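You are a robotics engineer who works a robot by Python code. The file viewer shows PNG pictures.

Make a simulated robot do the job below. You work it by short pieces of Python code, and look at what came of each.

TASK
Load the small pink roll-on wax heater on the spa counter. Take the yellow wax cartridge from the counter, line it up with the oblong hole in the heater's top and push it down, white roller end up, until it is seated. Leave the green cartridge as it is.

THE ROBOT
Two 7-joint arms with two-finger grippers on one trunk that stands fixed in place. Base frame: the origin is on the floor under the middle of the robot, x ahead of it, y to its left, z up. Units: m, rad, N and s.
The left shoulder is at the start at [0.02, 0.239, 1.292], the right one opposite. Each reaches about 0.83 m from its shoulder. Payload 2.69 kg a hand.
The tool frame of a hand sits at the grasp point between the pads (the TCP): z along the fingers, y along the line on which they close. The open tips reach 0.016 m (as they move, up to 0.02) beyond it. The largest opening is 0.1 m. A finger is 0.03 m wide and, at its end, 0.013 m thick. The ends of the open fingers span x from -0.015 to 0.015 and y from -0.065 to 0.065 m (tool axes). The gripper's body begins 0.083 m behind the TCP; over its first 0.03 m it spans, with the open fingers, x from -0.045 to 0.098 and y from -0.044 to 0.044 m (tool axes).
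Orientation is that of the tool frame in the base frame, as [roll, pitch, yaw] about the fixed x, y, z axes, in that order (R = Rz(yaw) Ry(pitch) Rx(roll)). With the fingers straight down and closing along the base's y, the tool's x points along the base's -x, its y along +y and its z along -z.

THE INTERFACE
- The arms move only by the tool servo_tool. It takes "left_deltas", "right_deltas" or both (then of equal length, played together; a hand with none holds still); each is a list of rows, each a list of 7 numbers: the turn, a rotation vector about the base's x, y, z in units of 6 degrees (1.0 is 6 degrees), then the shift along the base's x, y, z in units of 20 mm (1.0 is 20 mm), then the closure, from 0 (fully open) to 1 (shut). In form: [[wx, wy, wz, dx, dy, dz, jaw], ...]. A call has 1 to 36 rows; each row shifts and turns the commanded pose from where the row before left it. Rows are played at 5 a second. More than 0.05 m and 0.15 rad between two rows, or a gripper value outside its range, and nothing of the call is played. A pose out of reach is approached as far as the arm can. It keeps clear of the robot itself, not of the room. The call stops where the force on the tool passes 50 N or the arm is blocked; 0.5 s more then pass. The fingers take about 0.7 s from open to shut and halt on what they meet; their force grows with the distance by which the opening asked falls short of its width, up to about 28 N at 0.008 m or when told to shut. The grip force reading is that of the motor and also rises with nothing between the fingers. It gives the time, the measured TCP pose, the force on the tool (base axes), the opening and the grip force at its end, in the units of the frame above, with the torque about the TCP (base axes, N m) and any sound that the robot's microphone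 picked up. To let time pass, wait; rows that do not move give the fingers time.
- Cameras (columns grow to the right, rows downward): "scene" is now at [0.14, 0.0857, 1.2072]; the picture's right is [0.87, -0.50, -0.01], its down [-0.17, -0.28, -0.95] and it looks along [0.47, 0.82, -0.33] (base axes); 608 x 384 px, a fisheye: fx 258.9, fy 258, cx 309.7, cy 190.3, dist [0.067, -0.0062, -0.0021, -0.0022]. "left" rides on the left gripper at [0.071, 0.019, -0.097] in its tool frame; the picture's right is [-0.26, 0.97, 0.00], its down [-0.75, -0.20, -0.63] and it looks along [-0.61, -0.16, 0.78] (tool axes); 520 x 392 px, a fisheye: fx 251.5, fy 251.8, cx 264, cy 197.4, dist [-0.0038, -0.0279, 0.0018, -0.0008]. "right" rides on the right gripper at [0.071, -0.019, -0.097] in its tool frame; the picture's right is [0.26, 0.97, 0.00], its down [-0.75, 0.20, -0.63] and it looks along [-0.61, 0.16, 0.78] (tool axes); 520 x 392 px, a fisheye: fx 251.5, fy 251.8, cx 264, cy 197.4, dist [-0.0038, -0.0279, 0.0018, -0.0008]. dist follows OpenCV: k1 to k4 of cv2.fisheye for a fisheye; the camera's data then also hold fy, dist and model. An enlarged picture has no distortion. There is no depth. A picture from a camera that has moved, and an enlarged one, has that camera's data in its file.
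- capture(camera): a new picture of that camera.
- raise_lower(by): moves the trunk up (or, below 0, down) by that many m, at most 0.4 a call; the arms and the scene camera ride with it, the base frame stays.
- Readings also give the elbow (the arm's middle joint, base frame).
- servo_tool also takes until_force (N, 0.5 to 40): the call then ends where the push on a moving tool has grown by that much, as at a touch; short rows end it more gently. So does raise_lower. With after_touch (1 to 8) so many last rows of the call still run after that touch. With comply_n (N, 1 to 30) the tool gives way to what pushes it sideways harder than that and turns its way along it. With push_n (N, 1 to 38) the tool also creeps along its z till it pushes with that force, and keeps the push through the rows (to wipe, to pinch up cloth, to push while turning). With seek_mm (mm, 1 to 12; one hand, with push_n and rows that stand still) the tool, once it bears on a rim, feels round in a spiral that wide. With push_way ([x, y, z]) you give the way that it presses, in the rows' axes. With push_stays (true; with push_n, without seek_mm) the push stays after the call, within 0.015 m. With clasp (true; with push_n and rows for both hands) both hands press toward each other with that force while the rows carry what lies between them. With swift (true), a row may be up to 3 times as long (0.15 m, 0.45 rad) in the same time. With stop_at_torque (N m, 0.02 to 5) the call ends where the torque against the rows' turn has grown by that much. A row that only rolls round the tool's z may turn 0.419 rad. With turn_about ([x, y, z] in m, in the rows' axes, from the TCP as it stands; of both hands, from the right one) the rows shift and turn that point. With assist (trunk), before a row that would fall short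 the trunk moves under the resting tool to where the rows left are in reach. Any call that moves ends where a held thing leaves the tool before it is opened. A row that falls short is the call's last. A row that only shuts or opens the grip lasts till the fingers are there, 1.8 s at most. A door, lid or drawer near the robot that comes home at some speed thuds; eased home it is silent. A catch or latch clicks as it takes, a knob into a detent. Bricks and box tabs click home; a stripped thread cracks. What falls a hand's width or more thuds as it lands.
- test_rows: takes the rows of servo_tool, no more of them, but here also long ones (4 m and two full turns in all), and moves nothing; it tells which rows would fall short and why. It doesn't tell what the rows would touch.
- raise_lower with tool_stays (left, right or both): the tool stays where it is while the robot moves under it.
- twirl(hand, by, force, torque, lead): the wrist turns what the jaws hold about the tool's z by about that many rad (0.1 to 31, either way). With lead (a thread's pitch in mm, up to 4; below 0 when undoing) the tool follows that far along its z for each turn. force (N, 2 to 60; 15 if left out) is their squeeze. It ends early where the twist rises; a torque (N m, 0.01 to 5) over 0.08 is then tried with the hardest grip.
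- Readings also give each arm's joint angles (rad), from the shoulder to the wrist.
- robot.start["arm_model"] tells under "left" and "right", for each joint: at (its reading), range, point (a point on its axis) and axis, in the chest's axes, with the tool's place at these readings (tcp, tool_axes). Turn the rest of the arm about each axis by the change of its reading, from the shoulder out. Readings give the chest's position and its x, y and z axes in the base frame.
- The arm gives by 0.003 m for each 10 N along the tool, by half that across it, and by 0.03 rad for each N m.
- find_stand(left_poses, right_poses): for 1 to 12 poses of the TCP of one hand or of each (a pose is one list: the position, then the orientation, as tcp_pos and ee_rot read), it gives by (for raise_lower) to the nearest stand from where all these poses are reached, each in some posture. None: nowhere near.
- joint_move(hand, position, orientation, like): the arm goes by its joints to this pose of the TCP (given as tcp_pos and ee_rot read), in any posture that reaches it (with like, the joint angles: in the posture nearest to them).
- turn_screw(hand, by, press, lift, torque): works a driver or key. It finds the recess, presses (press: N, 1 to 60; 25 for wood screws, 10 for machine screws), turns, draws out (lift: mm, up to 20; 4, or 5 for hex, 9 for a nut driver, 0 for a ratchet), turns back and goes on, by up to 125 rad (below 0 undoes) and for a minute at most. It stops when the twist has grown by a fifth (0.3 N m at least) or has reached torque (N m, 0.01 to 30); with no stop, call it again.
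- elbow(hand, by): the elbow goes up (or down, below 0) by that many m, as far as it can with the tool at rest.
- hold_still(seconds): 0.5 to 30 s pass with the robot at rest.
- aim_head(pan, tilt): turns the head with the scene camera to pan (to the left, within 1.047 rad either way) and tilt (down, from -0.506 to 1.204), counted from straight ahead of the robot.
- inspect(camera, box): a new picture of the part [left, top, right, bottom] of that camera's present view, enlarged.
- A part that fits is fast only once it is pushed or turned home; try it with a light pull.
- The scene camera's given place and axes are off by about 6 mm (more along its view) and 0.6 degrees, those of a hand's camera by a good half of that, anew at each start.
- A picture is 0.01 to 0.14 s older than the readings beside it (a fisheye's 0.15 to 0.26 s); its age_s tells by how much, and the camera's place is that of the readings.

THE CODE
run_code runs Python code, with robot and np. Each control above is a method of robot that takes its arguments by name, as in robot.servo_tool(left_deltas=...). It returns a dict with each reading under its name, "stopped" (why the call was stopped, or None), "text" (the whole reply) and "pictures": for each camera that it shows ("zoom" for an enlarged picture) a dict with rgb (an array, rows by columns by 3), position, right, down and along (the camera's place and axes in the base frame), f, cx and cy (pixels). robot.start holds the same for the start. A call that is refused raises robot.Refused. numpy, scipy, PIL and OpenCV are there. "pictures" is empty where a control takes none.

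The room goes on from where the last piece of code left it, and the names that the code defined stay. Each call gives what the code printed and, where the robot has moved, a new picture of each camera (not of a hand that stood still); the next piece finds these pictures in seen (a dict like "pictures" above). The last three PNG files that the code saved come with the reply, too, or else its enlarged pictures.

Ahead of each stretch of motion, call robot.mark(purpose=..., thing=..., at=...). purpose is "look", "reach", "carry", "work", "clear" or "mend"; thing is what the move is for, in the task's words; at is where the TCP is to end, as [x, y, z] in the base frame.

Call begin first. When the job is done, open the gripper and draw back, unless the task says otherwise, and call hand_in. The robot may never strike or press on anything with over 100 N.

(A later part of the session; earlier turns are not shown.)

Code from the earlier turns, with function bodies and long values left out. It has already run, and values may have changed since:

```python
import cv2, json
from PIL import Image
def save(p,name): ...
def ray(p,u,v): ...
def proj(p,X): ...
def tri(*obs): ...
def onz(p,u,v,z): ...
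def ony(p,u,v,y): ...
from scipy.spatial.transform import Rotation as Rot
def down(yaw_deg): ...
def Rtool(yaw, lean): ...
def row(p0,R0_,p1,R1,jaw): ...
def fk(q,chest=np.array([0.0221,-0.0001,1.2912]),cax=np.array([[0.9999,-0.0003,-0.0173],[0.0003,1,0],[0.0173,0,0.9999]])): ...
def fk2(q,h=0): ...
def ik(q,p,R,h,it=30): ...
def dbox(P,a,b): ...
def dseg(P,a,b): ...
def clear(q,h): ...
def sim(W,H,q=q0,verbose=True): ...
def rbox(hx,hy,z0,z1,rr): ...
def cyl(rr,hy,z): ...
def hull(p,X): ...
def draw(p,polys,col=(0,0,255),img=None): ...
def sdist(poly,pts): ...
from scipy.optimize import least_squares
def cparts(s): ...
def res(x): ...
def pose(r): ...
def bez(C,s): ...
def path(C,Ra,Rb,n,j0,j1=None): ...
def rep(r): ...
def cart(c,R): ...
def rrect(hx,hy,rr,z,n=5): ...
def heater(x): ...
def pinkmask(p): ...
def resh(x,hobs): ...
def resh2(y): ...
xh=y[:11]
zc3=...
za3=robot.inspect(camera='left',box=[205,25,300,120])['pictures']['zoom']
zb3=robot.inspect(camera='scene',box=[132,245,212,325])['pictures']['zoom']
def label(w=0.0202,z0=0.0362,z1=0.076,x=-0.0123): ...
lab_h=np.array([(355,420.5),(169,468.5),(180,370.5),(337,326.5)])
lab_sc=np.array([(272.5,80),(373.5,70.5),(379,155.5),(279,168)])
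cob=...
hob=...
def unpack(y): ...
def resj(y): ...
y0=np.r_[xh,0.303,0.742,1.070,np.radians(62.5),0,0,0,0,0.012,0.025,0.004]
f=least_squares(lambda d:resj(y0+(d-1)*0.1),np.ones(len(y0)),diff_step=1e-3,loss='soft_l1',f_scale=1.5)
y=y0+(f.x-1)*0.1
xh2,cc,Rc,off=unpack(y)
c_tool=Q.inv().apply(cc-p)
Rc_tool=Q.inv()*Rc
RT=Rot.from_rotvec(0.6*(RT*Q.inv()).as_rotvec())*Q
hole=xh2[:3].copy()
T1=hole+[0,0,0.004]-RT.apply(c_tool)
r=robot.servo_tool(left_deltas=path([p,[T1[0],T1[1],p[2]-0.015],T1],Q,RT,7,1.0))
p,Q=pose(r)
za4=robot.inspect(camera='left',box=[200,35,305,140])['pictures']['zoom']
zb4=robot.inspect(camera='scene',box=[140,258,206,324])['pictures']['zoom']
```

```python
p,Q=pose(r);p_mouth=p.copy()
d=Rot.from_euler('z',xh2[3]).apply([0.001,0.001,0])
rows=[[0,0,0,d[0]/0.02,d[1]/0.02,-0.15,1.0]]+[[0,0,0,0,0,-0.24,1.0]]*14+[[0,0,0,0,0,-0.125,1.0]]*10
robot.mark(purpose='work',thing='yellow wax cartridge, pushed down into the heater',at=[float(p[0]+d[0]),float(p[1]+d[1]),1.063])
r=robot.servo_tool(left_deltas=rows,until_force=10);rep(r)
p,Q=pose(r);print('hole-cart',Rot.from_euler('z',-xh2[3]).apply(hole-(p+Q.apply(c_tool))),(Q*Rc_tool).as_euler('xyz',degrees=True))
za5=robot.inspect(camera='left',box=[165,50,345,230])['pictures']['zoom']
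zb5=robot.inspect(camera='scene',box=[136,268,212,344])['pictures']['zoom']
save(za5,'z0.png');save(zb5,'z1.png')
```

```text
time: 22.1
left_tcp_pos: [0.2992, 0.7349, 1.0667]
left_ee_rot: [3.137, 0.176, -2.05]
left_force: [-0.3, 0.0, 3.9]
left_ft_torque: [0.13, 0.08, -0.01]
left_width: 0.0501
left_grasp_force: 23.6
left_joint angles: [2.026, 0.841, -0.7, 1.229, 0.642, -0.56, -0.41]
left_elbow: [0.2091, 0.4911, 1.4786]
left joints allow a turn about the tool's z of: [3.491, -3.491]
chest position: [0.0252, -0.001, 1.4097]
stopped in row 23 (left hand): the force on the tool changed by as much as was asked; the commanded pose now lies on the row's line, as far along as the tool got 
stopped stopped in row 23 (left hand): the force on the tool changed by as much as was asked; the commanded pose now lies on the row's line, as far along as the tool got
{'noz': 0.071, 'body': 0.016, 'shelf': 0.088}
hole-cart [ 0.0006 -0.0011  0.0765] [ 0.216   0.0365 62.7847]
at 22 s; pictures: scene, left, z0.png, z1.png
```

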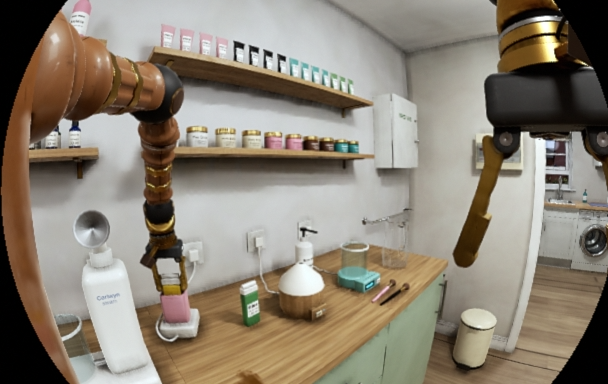

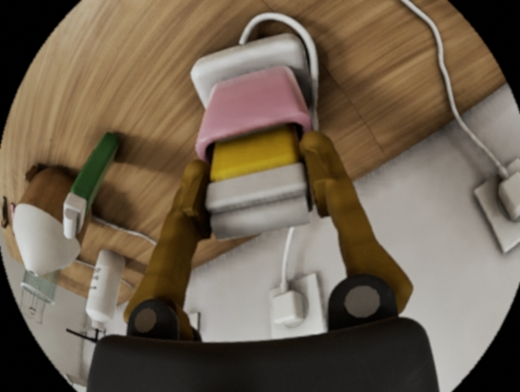

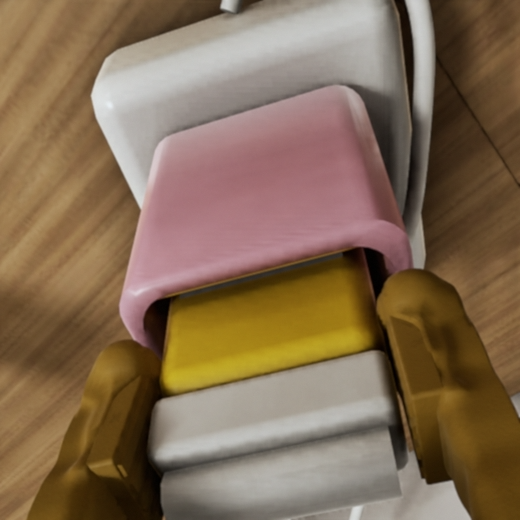

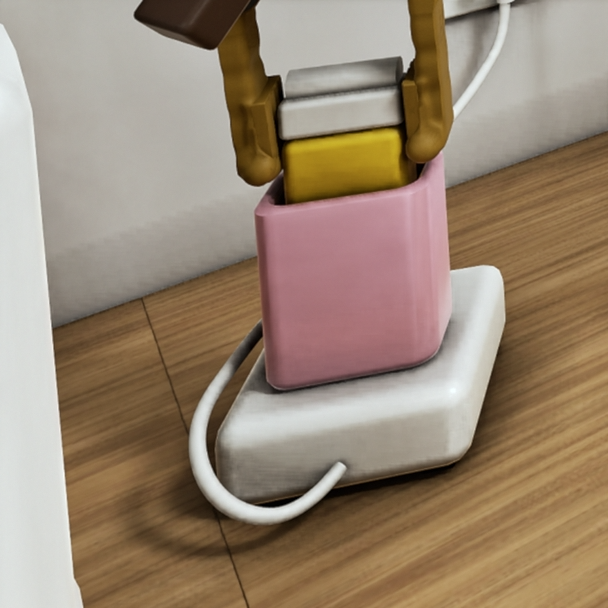

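```python
robot.mark(purpose='work',thing='yellow wax cartridge, pressed home in the heater',at=[0.2995,0.735,1.063])
r=robot.servo_tool(left_deltas=[[0,0,0,0,0,0,1.0]]*7,push_n=24,push_way=[0,0,-1]);rep(r)
p,Q=pose(r);print('hole-cart',Rot.from_euler('z',-xh2[3]).apply(hole-(p+Q.apply(c_tool))),(Q*Rc_tool).as_euler('xyz',degrees=True))
za6=robot.inspect(camera='left',box=[165,50,345,230])['pictures']['zoom']
zb6=robot.inspect(camera='scene',box=[136,268,212,344])['pictures']['zoom']
save(za6,'z0.png');save(zb6,'z1.png')
```

```text
time: 23.9
left_tcp_pos: [0.2992, 0.7344, 1.0666]
left_ee_rot: [3.138, 0.179, -2.052]
left_force: [-1.6, 2.0, 23.1]
left_mean force: [-1.2, 0.84, 18.92]
left_ft_torque: [0.04, 0.15, -0.01]
left_width: 0.0501
left_grasp_force: 23.7
left_joint angles: [2.018, 0.843, -0.693, 1.22, 0.641, -0.559, -0.407]
left_elbow: [0.2109, 0.4945, 1.4776]
left joints allow a turn about the tool's z of: [3.491, -3.491]
chest position: [0.0233, -0.0019, 1.4097] 
stopped None
{'noz': 0.072, 'body': 0.017, 'shelf': 0.088}
hole-cart [ 0.0007 -0.0007  0.0766] [ 0.1589 -0.1352 62.66  ]
at 24 s; pictures: scene, z0.png, z1.png
```

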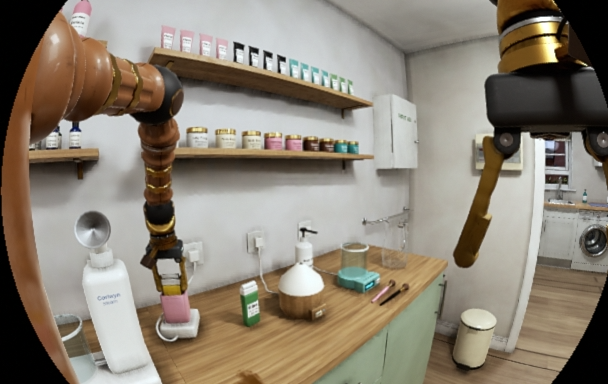

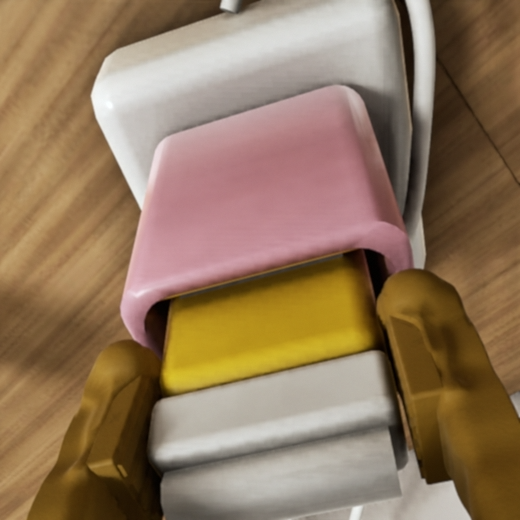

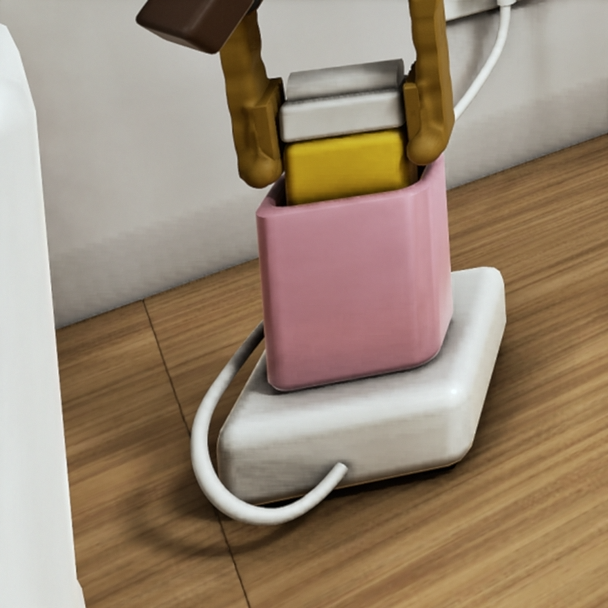

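```python
im=np.asarray(za3['rgb']).astype(float)
br=(np.clip(cv2.GaussianBlur(im,(0,0),1.5)/70,0,1)**0.5*255).astype(np.uint8)
Rh=Rot.from_euler('z',xh2[3])
Image.fromarray(br[170:430,100:440]).resize((1020,780),Image.BICUBIC).save('z0.png')
o=draw(za3,[hull(za3,Rh.apply(rrect(0.0135,0.0265,0.004,-0.0766))+hole)],(0,255,0),br.copy())
Image.fromarray(o[170:430,100:440]).resize((1020,780),Image.BICUBIC).save('z1.png')
```

```text
at 24 s; pictures: z0.png, z1.png
```

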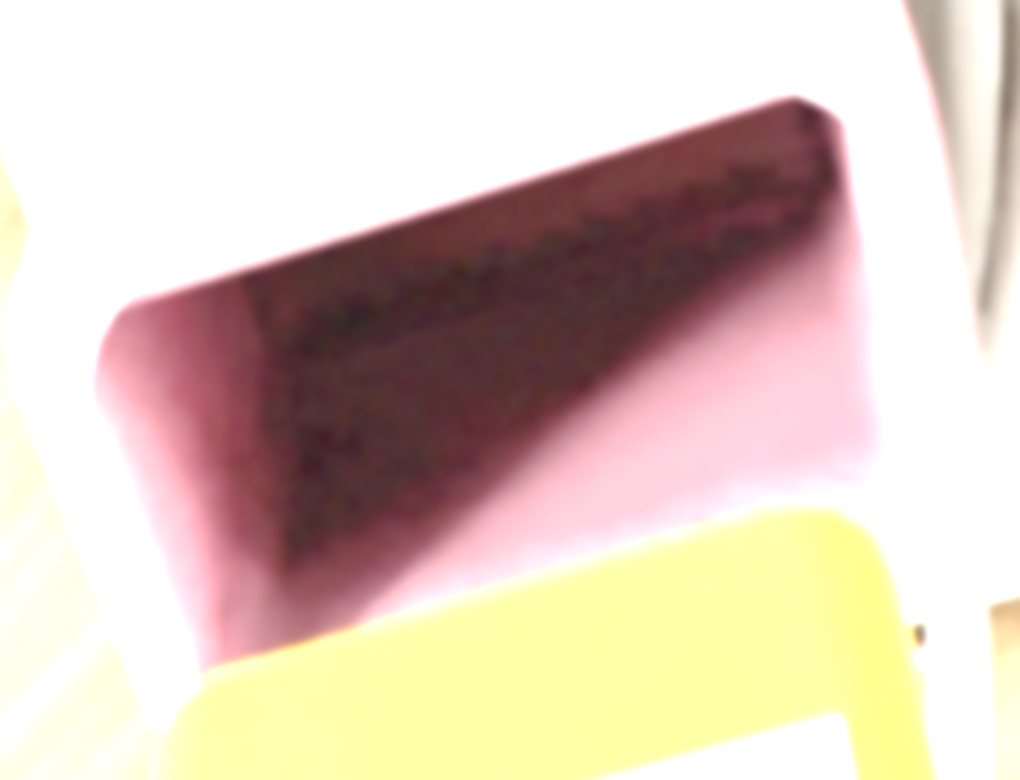

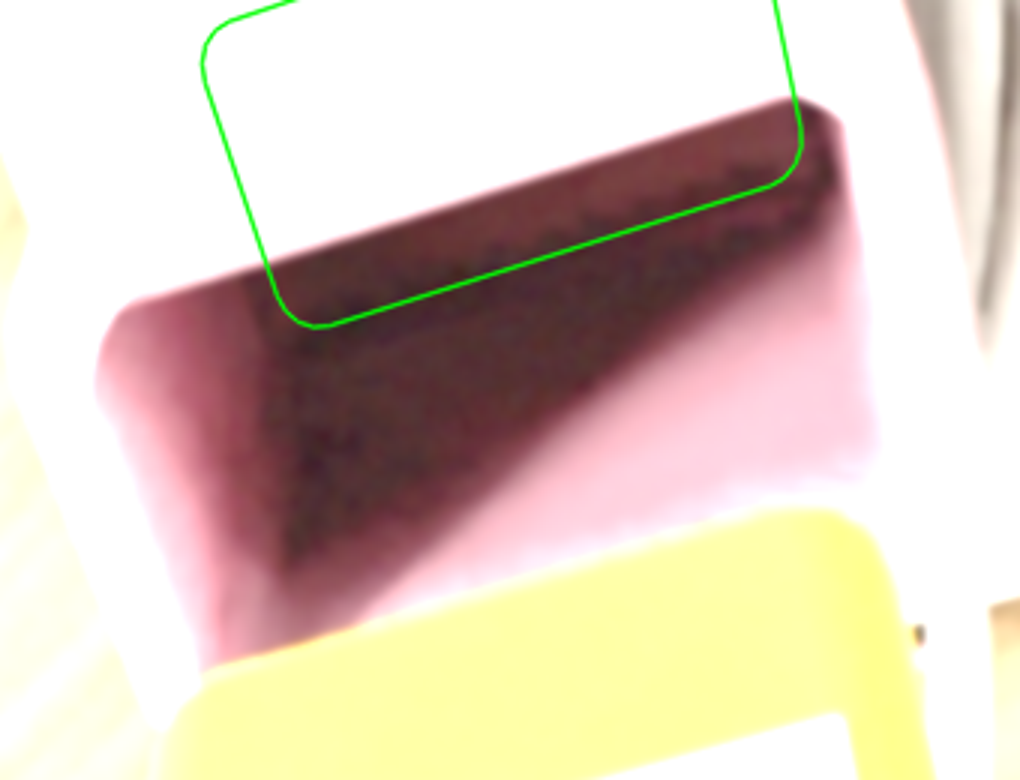

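```python
p,Q=pose(r);E=np.array([0.325,0.61,1.18])
rows=[[0,0,0,0,0,0,0.42],[0,0,0,0,0,0,0.25]]+path([p,p+[0,0,0.10],[0.305,0.70,1.18],E],Q,Q,12,0.25,0.0)
t=robot.test_rows(left_deltas=rows)['text'];print(t)
robot.mark(purpose='clear',thing='yellow wax cartridge seated in the heater',at=list(E))
r=robot.servo_tool(left_deltas=rows);rep(r)
zb7=robot.inspect(camera='scene',box=[136,268,212,344])['pictures']['zoom']
zw7=robot.inspect(camera='scene',box=[130,220,290,380])['pictures']['zoom']
Lf=robot.capture(camera='left')['pictures']['left']
u,v=proj(Lf,hole)[0];za7=robot.inspect(camera='left',box=[int(u-70),int(v-70),int(u+70),int(v+70)])['pictures']['zoom']
cf=p+Q.apply(c_tool)
Image.fromarray(draw(zb7,[hull(zb7,P)+off for P in heater(xh2)[:1]+cart(cf,Q*Rc_tool)])).save('z0.png');save(zw7,'z1.png');save(za7,'z2.png')
```

```text
every row is in reach
time: 28.6
left_tcp_pos: [0.3232, 0.6096, 1.1688]
left_ee_rot: [3.14, 0.18, -2.049]
left_force: [-0.2, 0.3, 0.6]
left_ft_torque: [0.01, 0.03, 0.04]
left_width: 0.0977
left_grasp_force: 0.0
left_joint angles: [2.4, 0.438, -0.838, 1.808, 0.679, -0.431, -0.37]
left_elbow: [0.2254, 0.3935, 1.6056]
left joints allow a turn about the tool's z of: [4.014, -3.665]
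chest position: [0.0246, -0.0003, 1.4104] 
stopped None
{'noz': 0.053, 'body': 0.07, 'shelf': 0.154}
at 29 s; pictures: scene, left, z0.png, z1.png, z2.png
```

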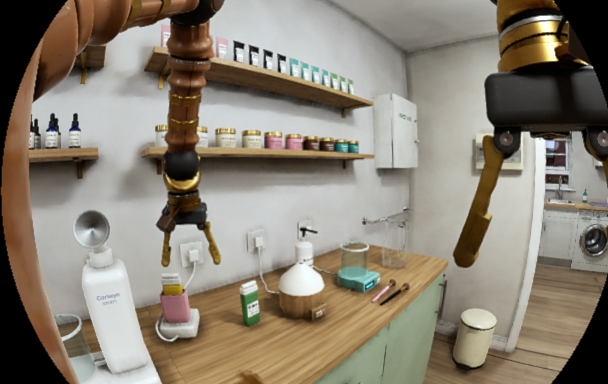

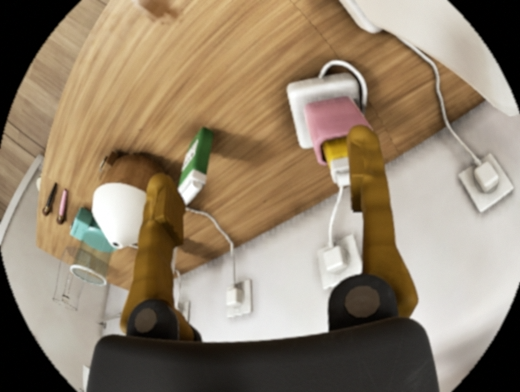

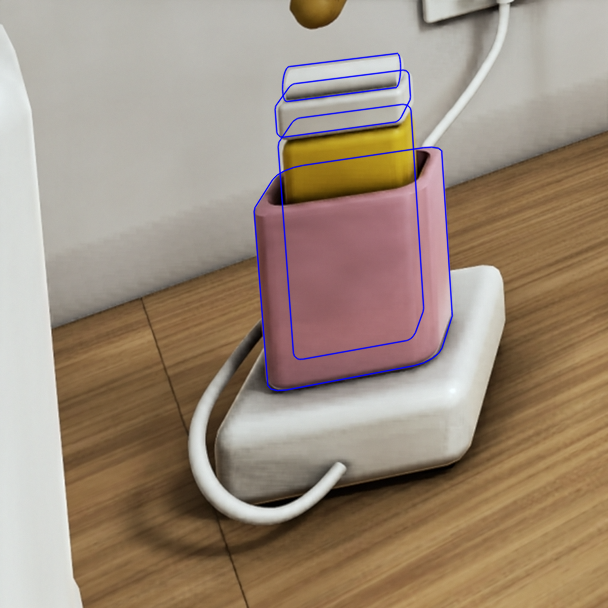

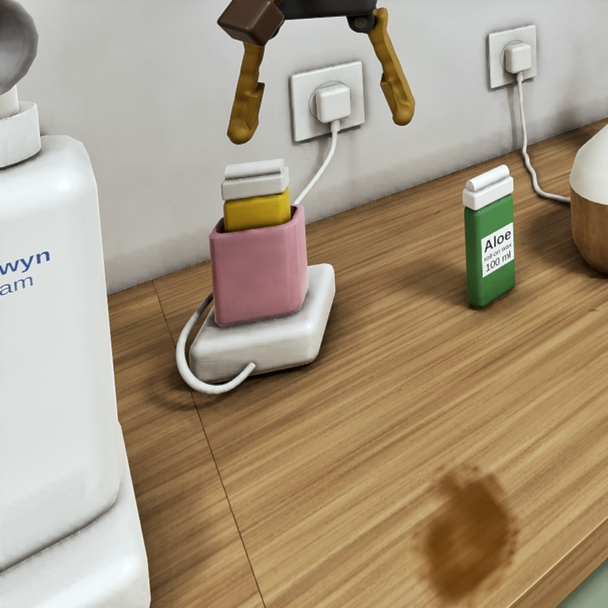

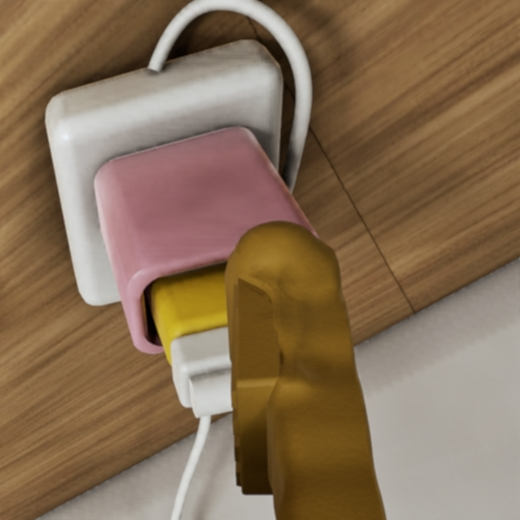

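Request:
hand_in()

```text
Handed in.
```

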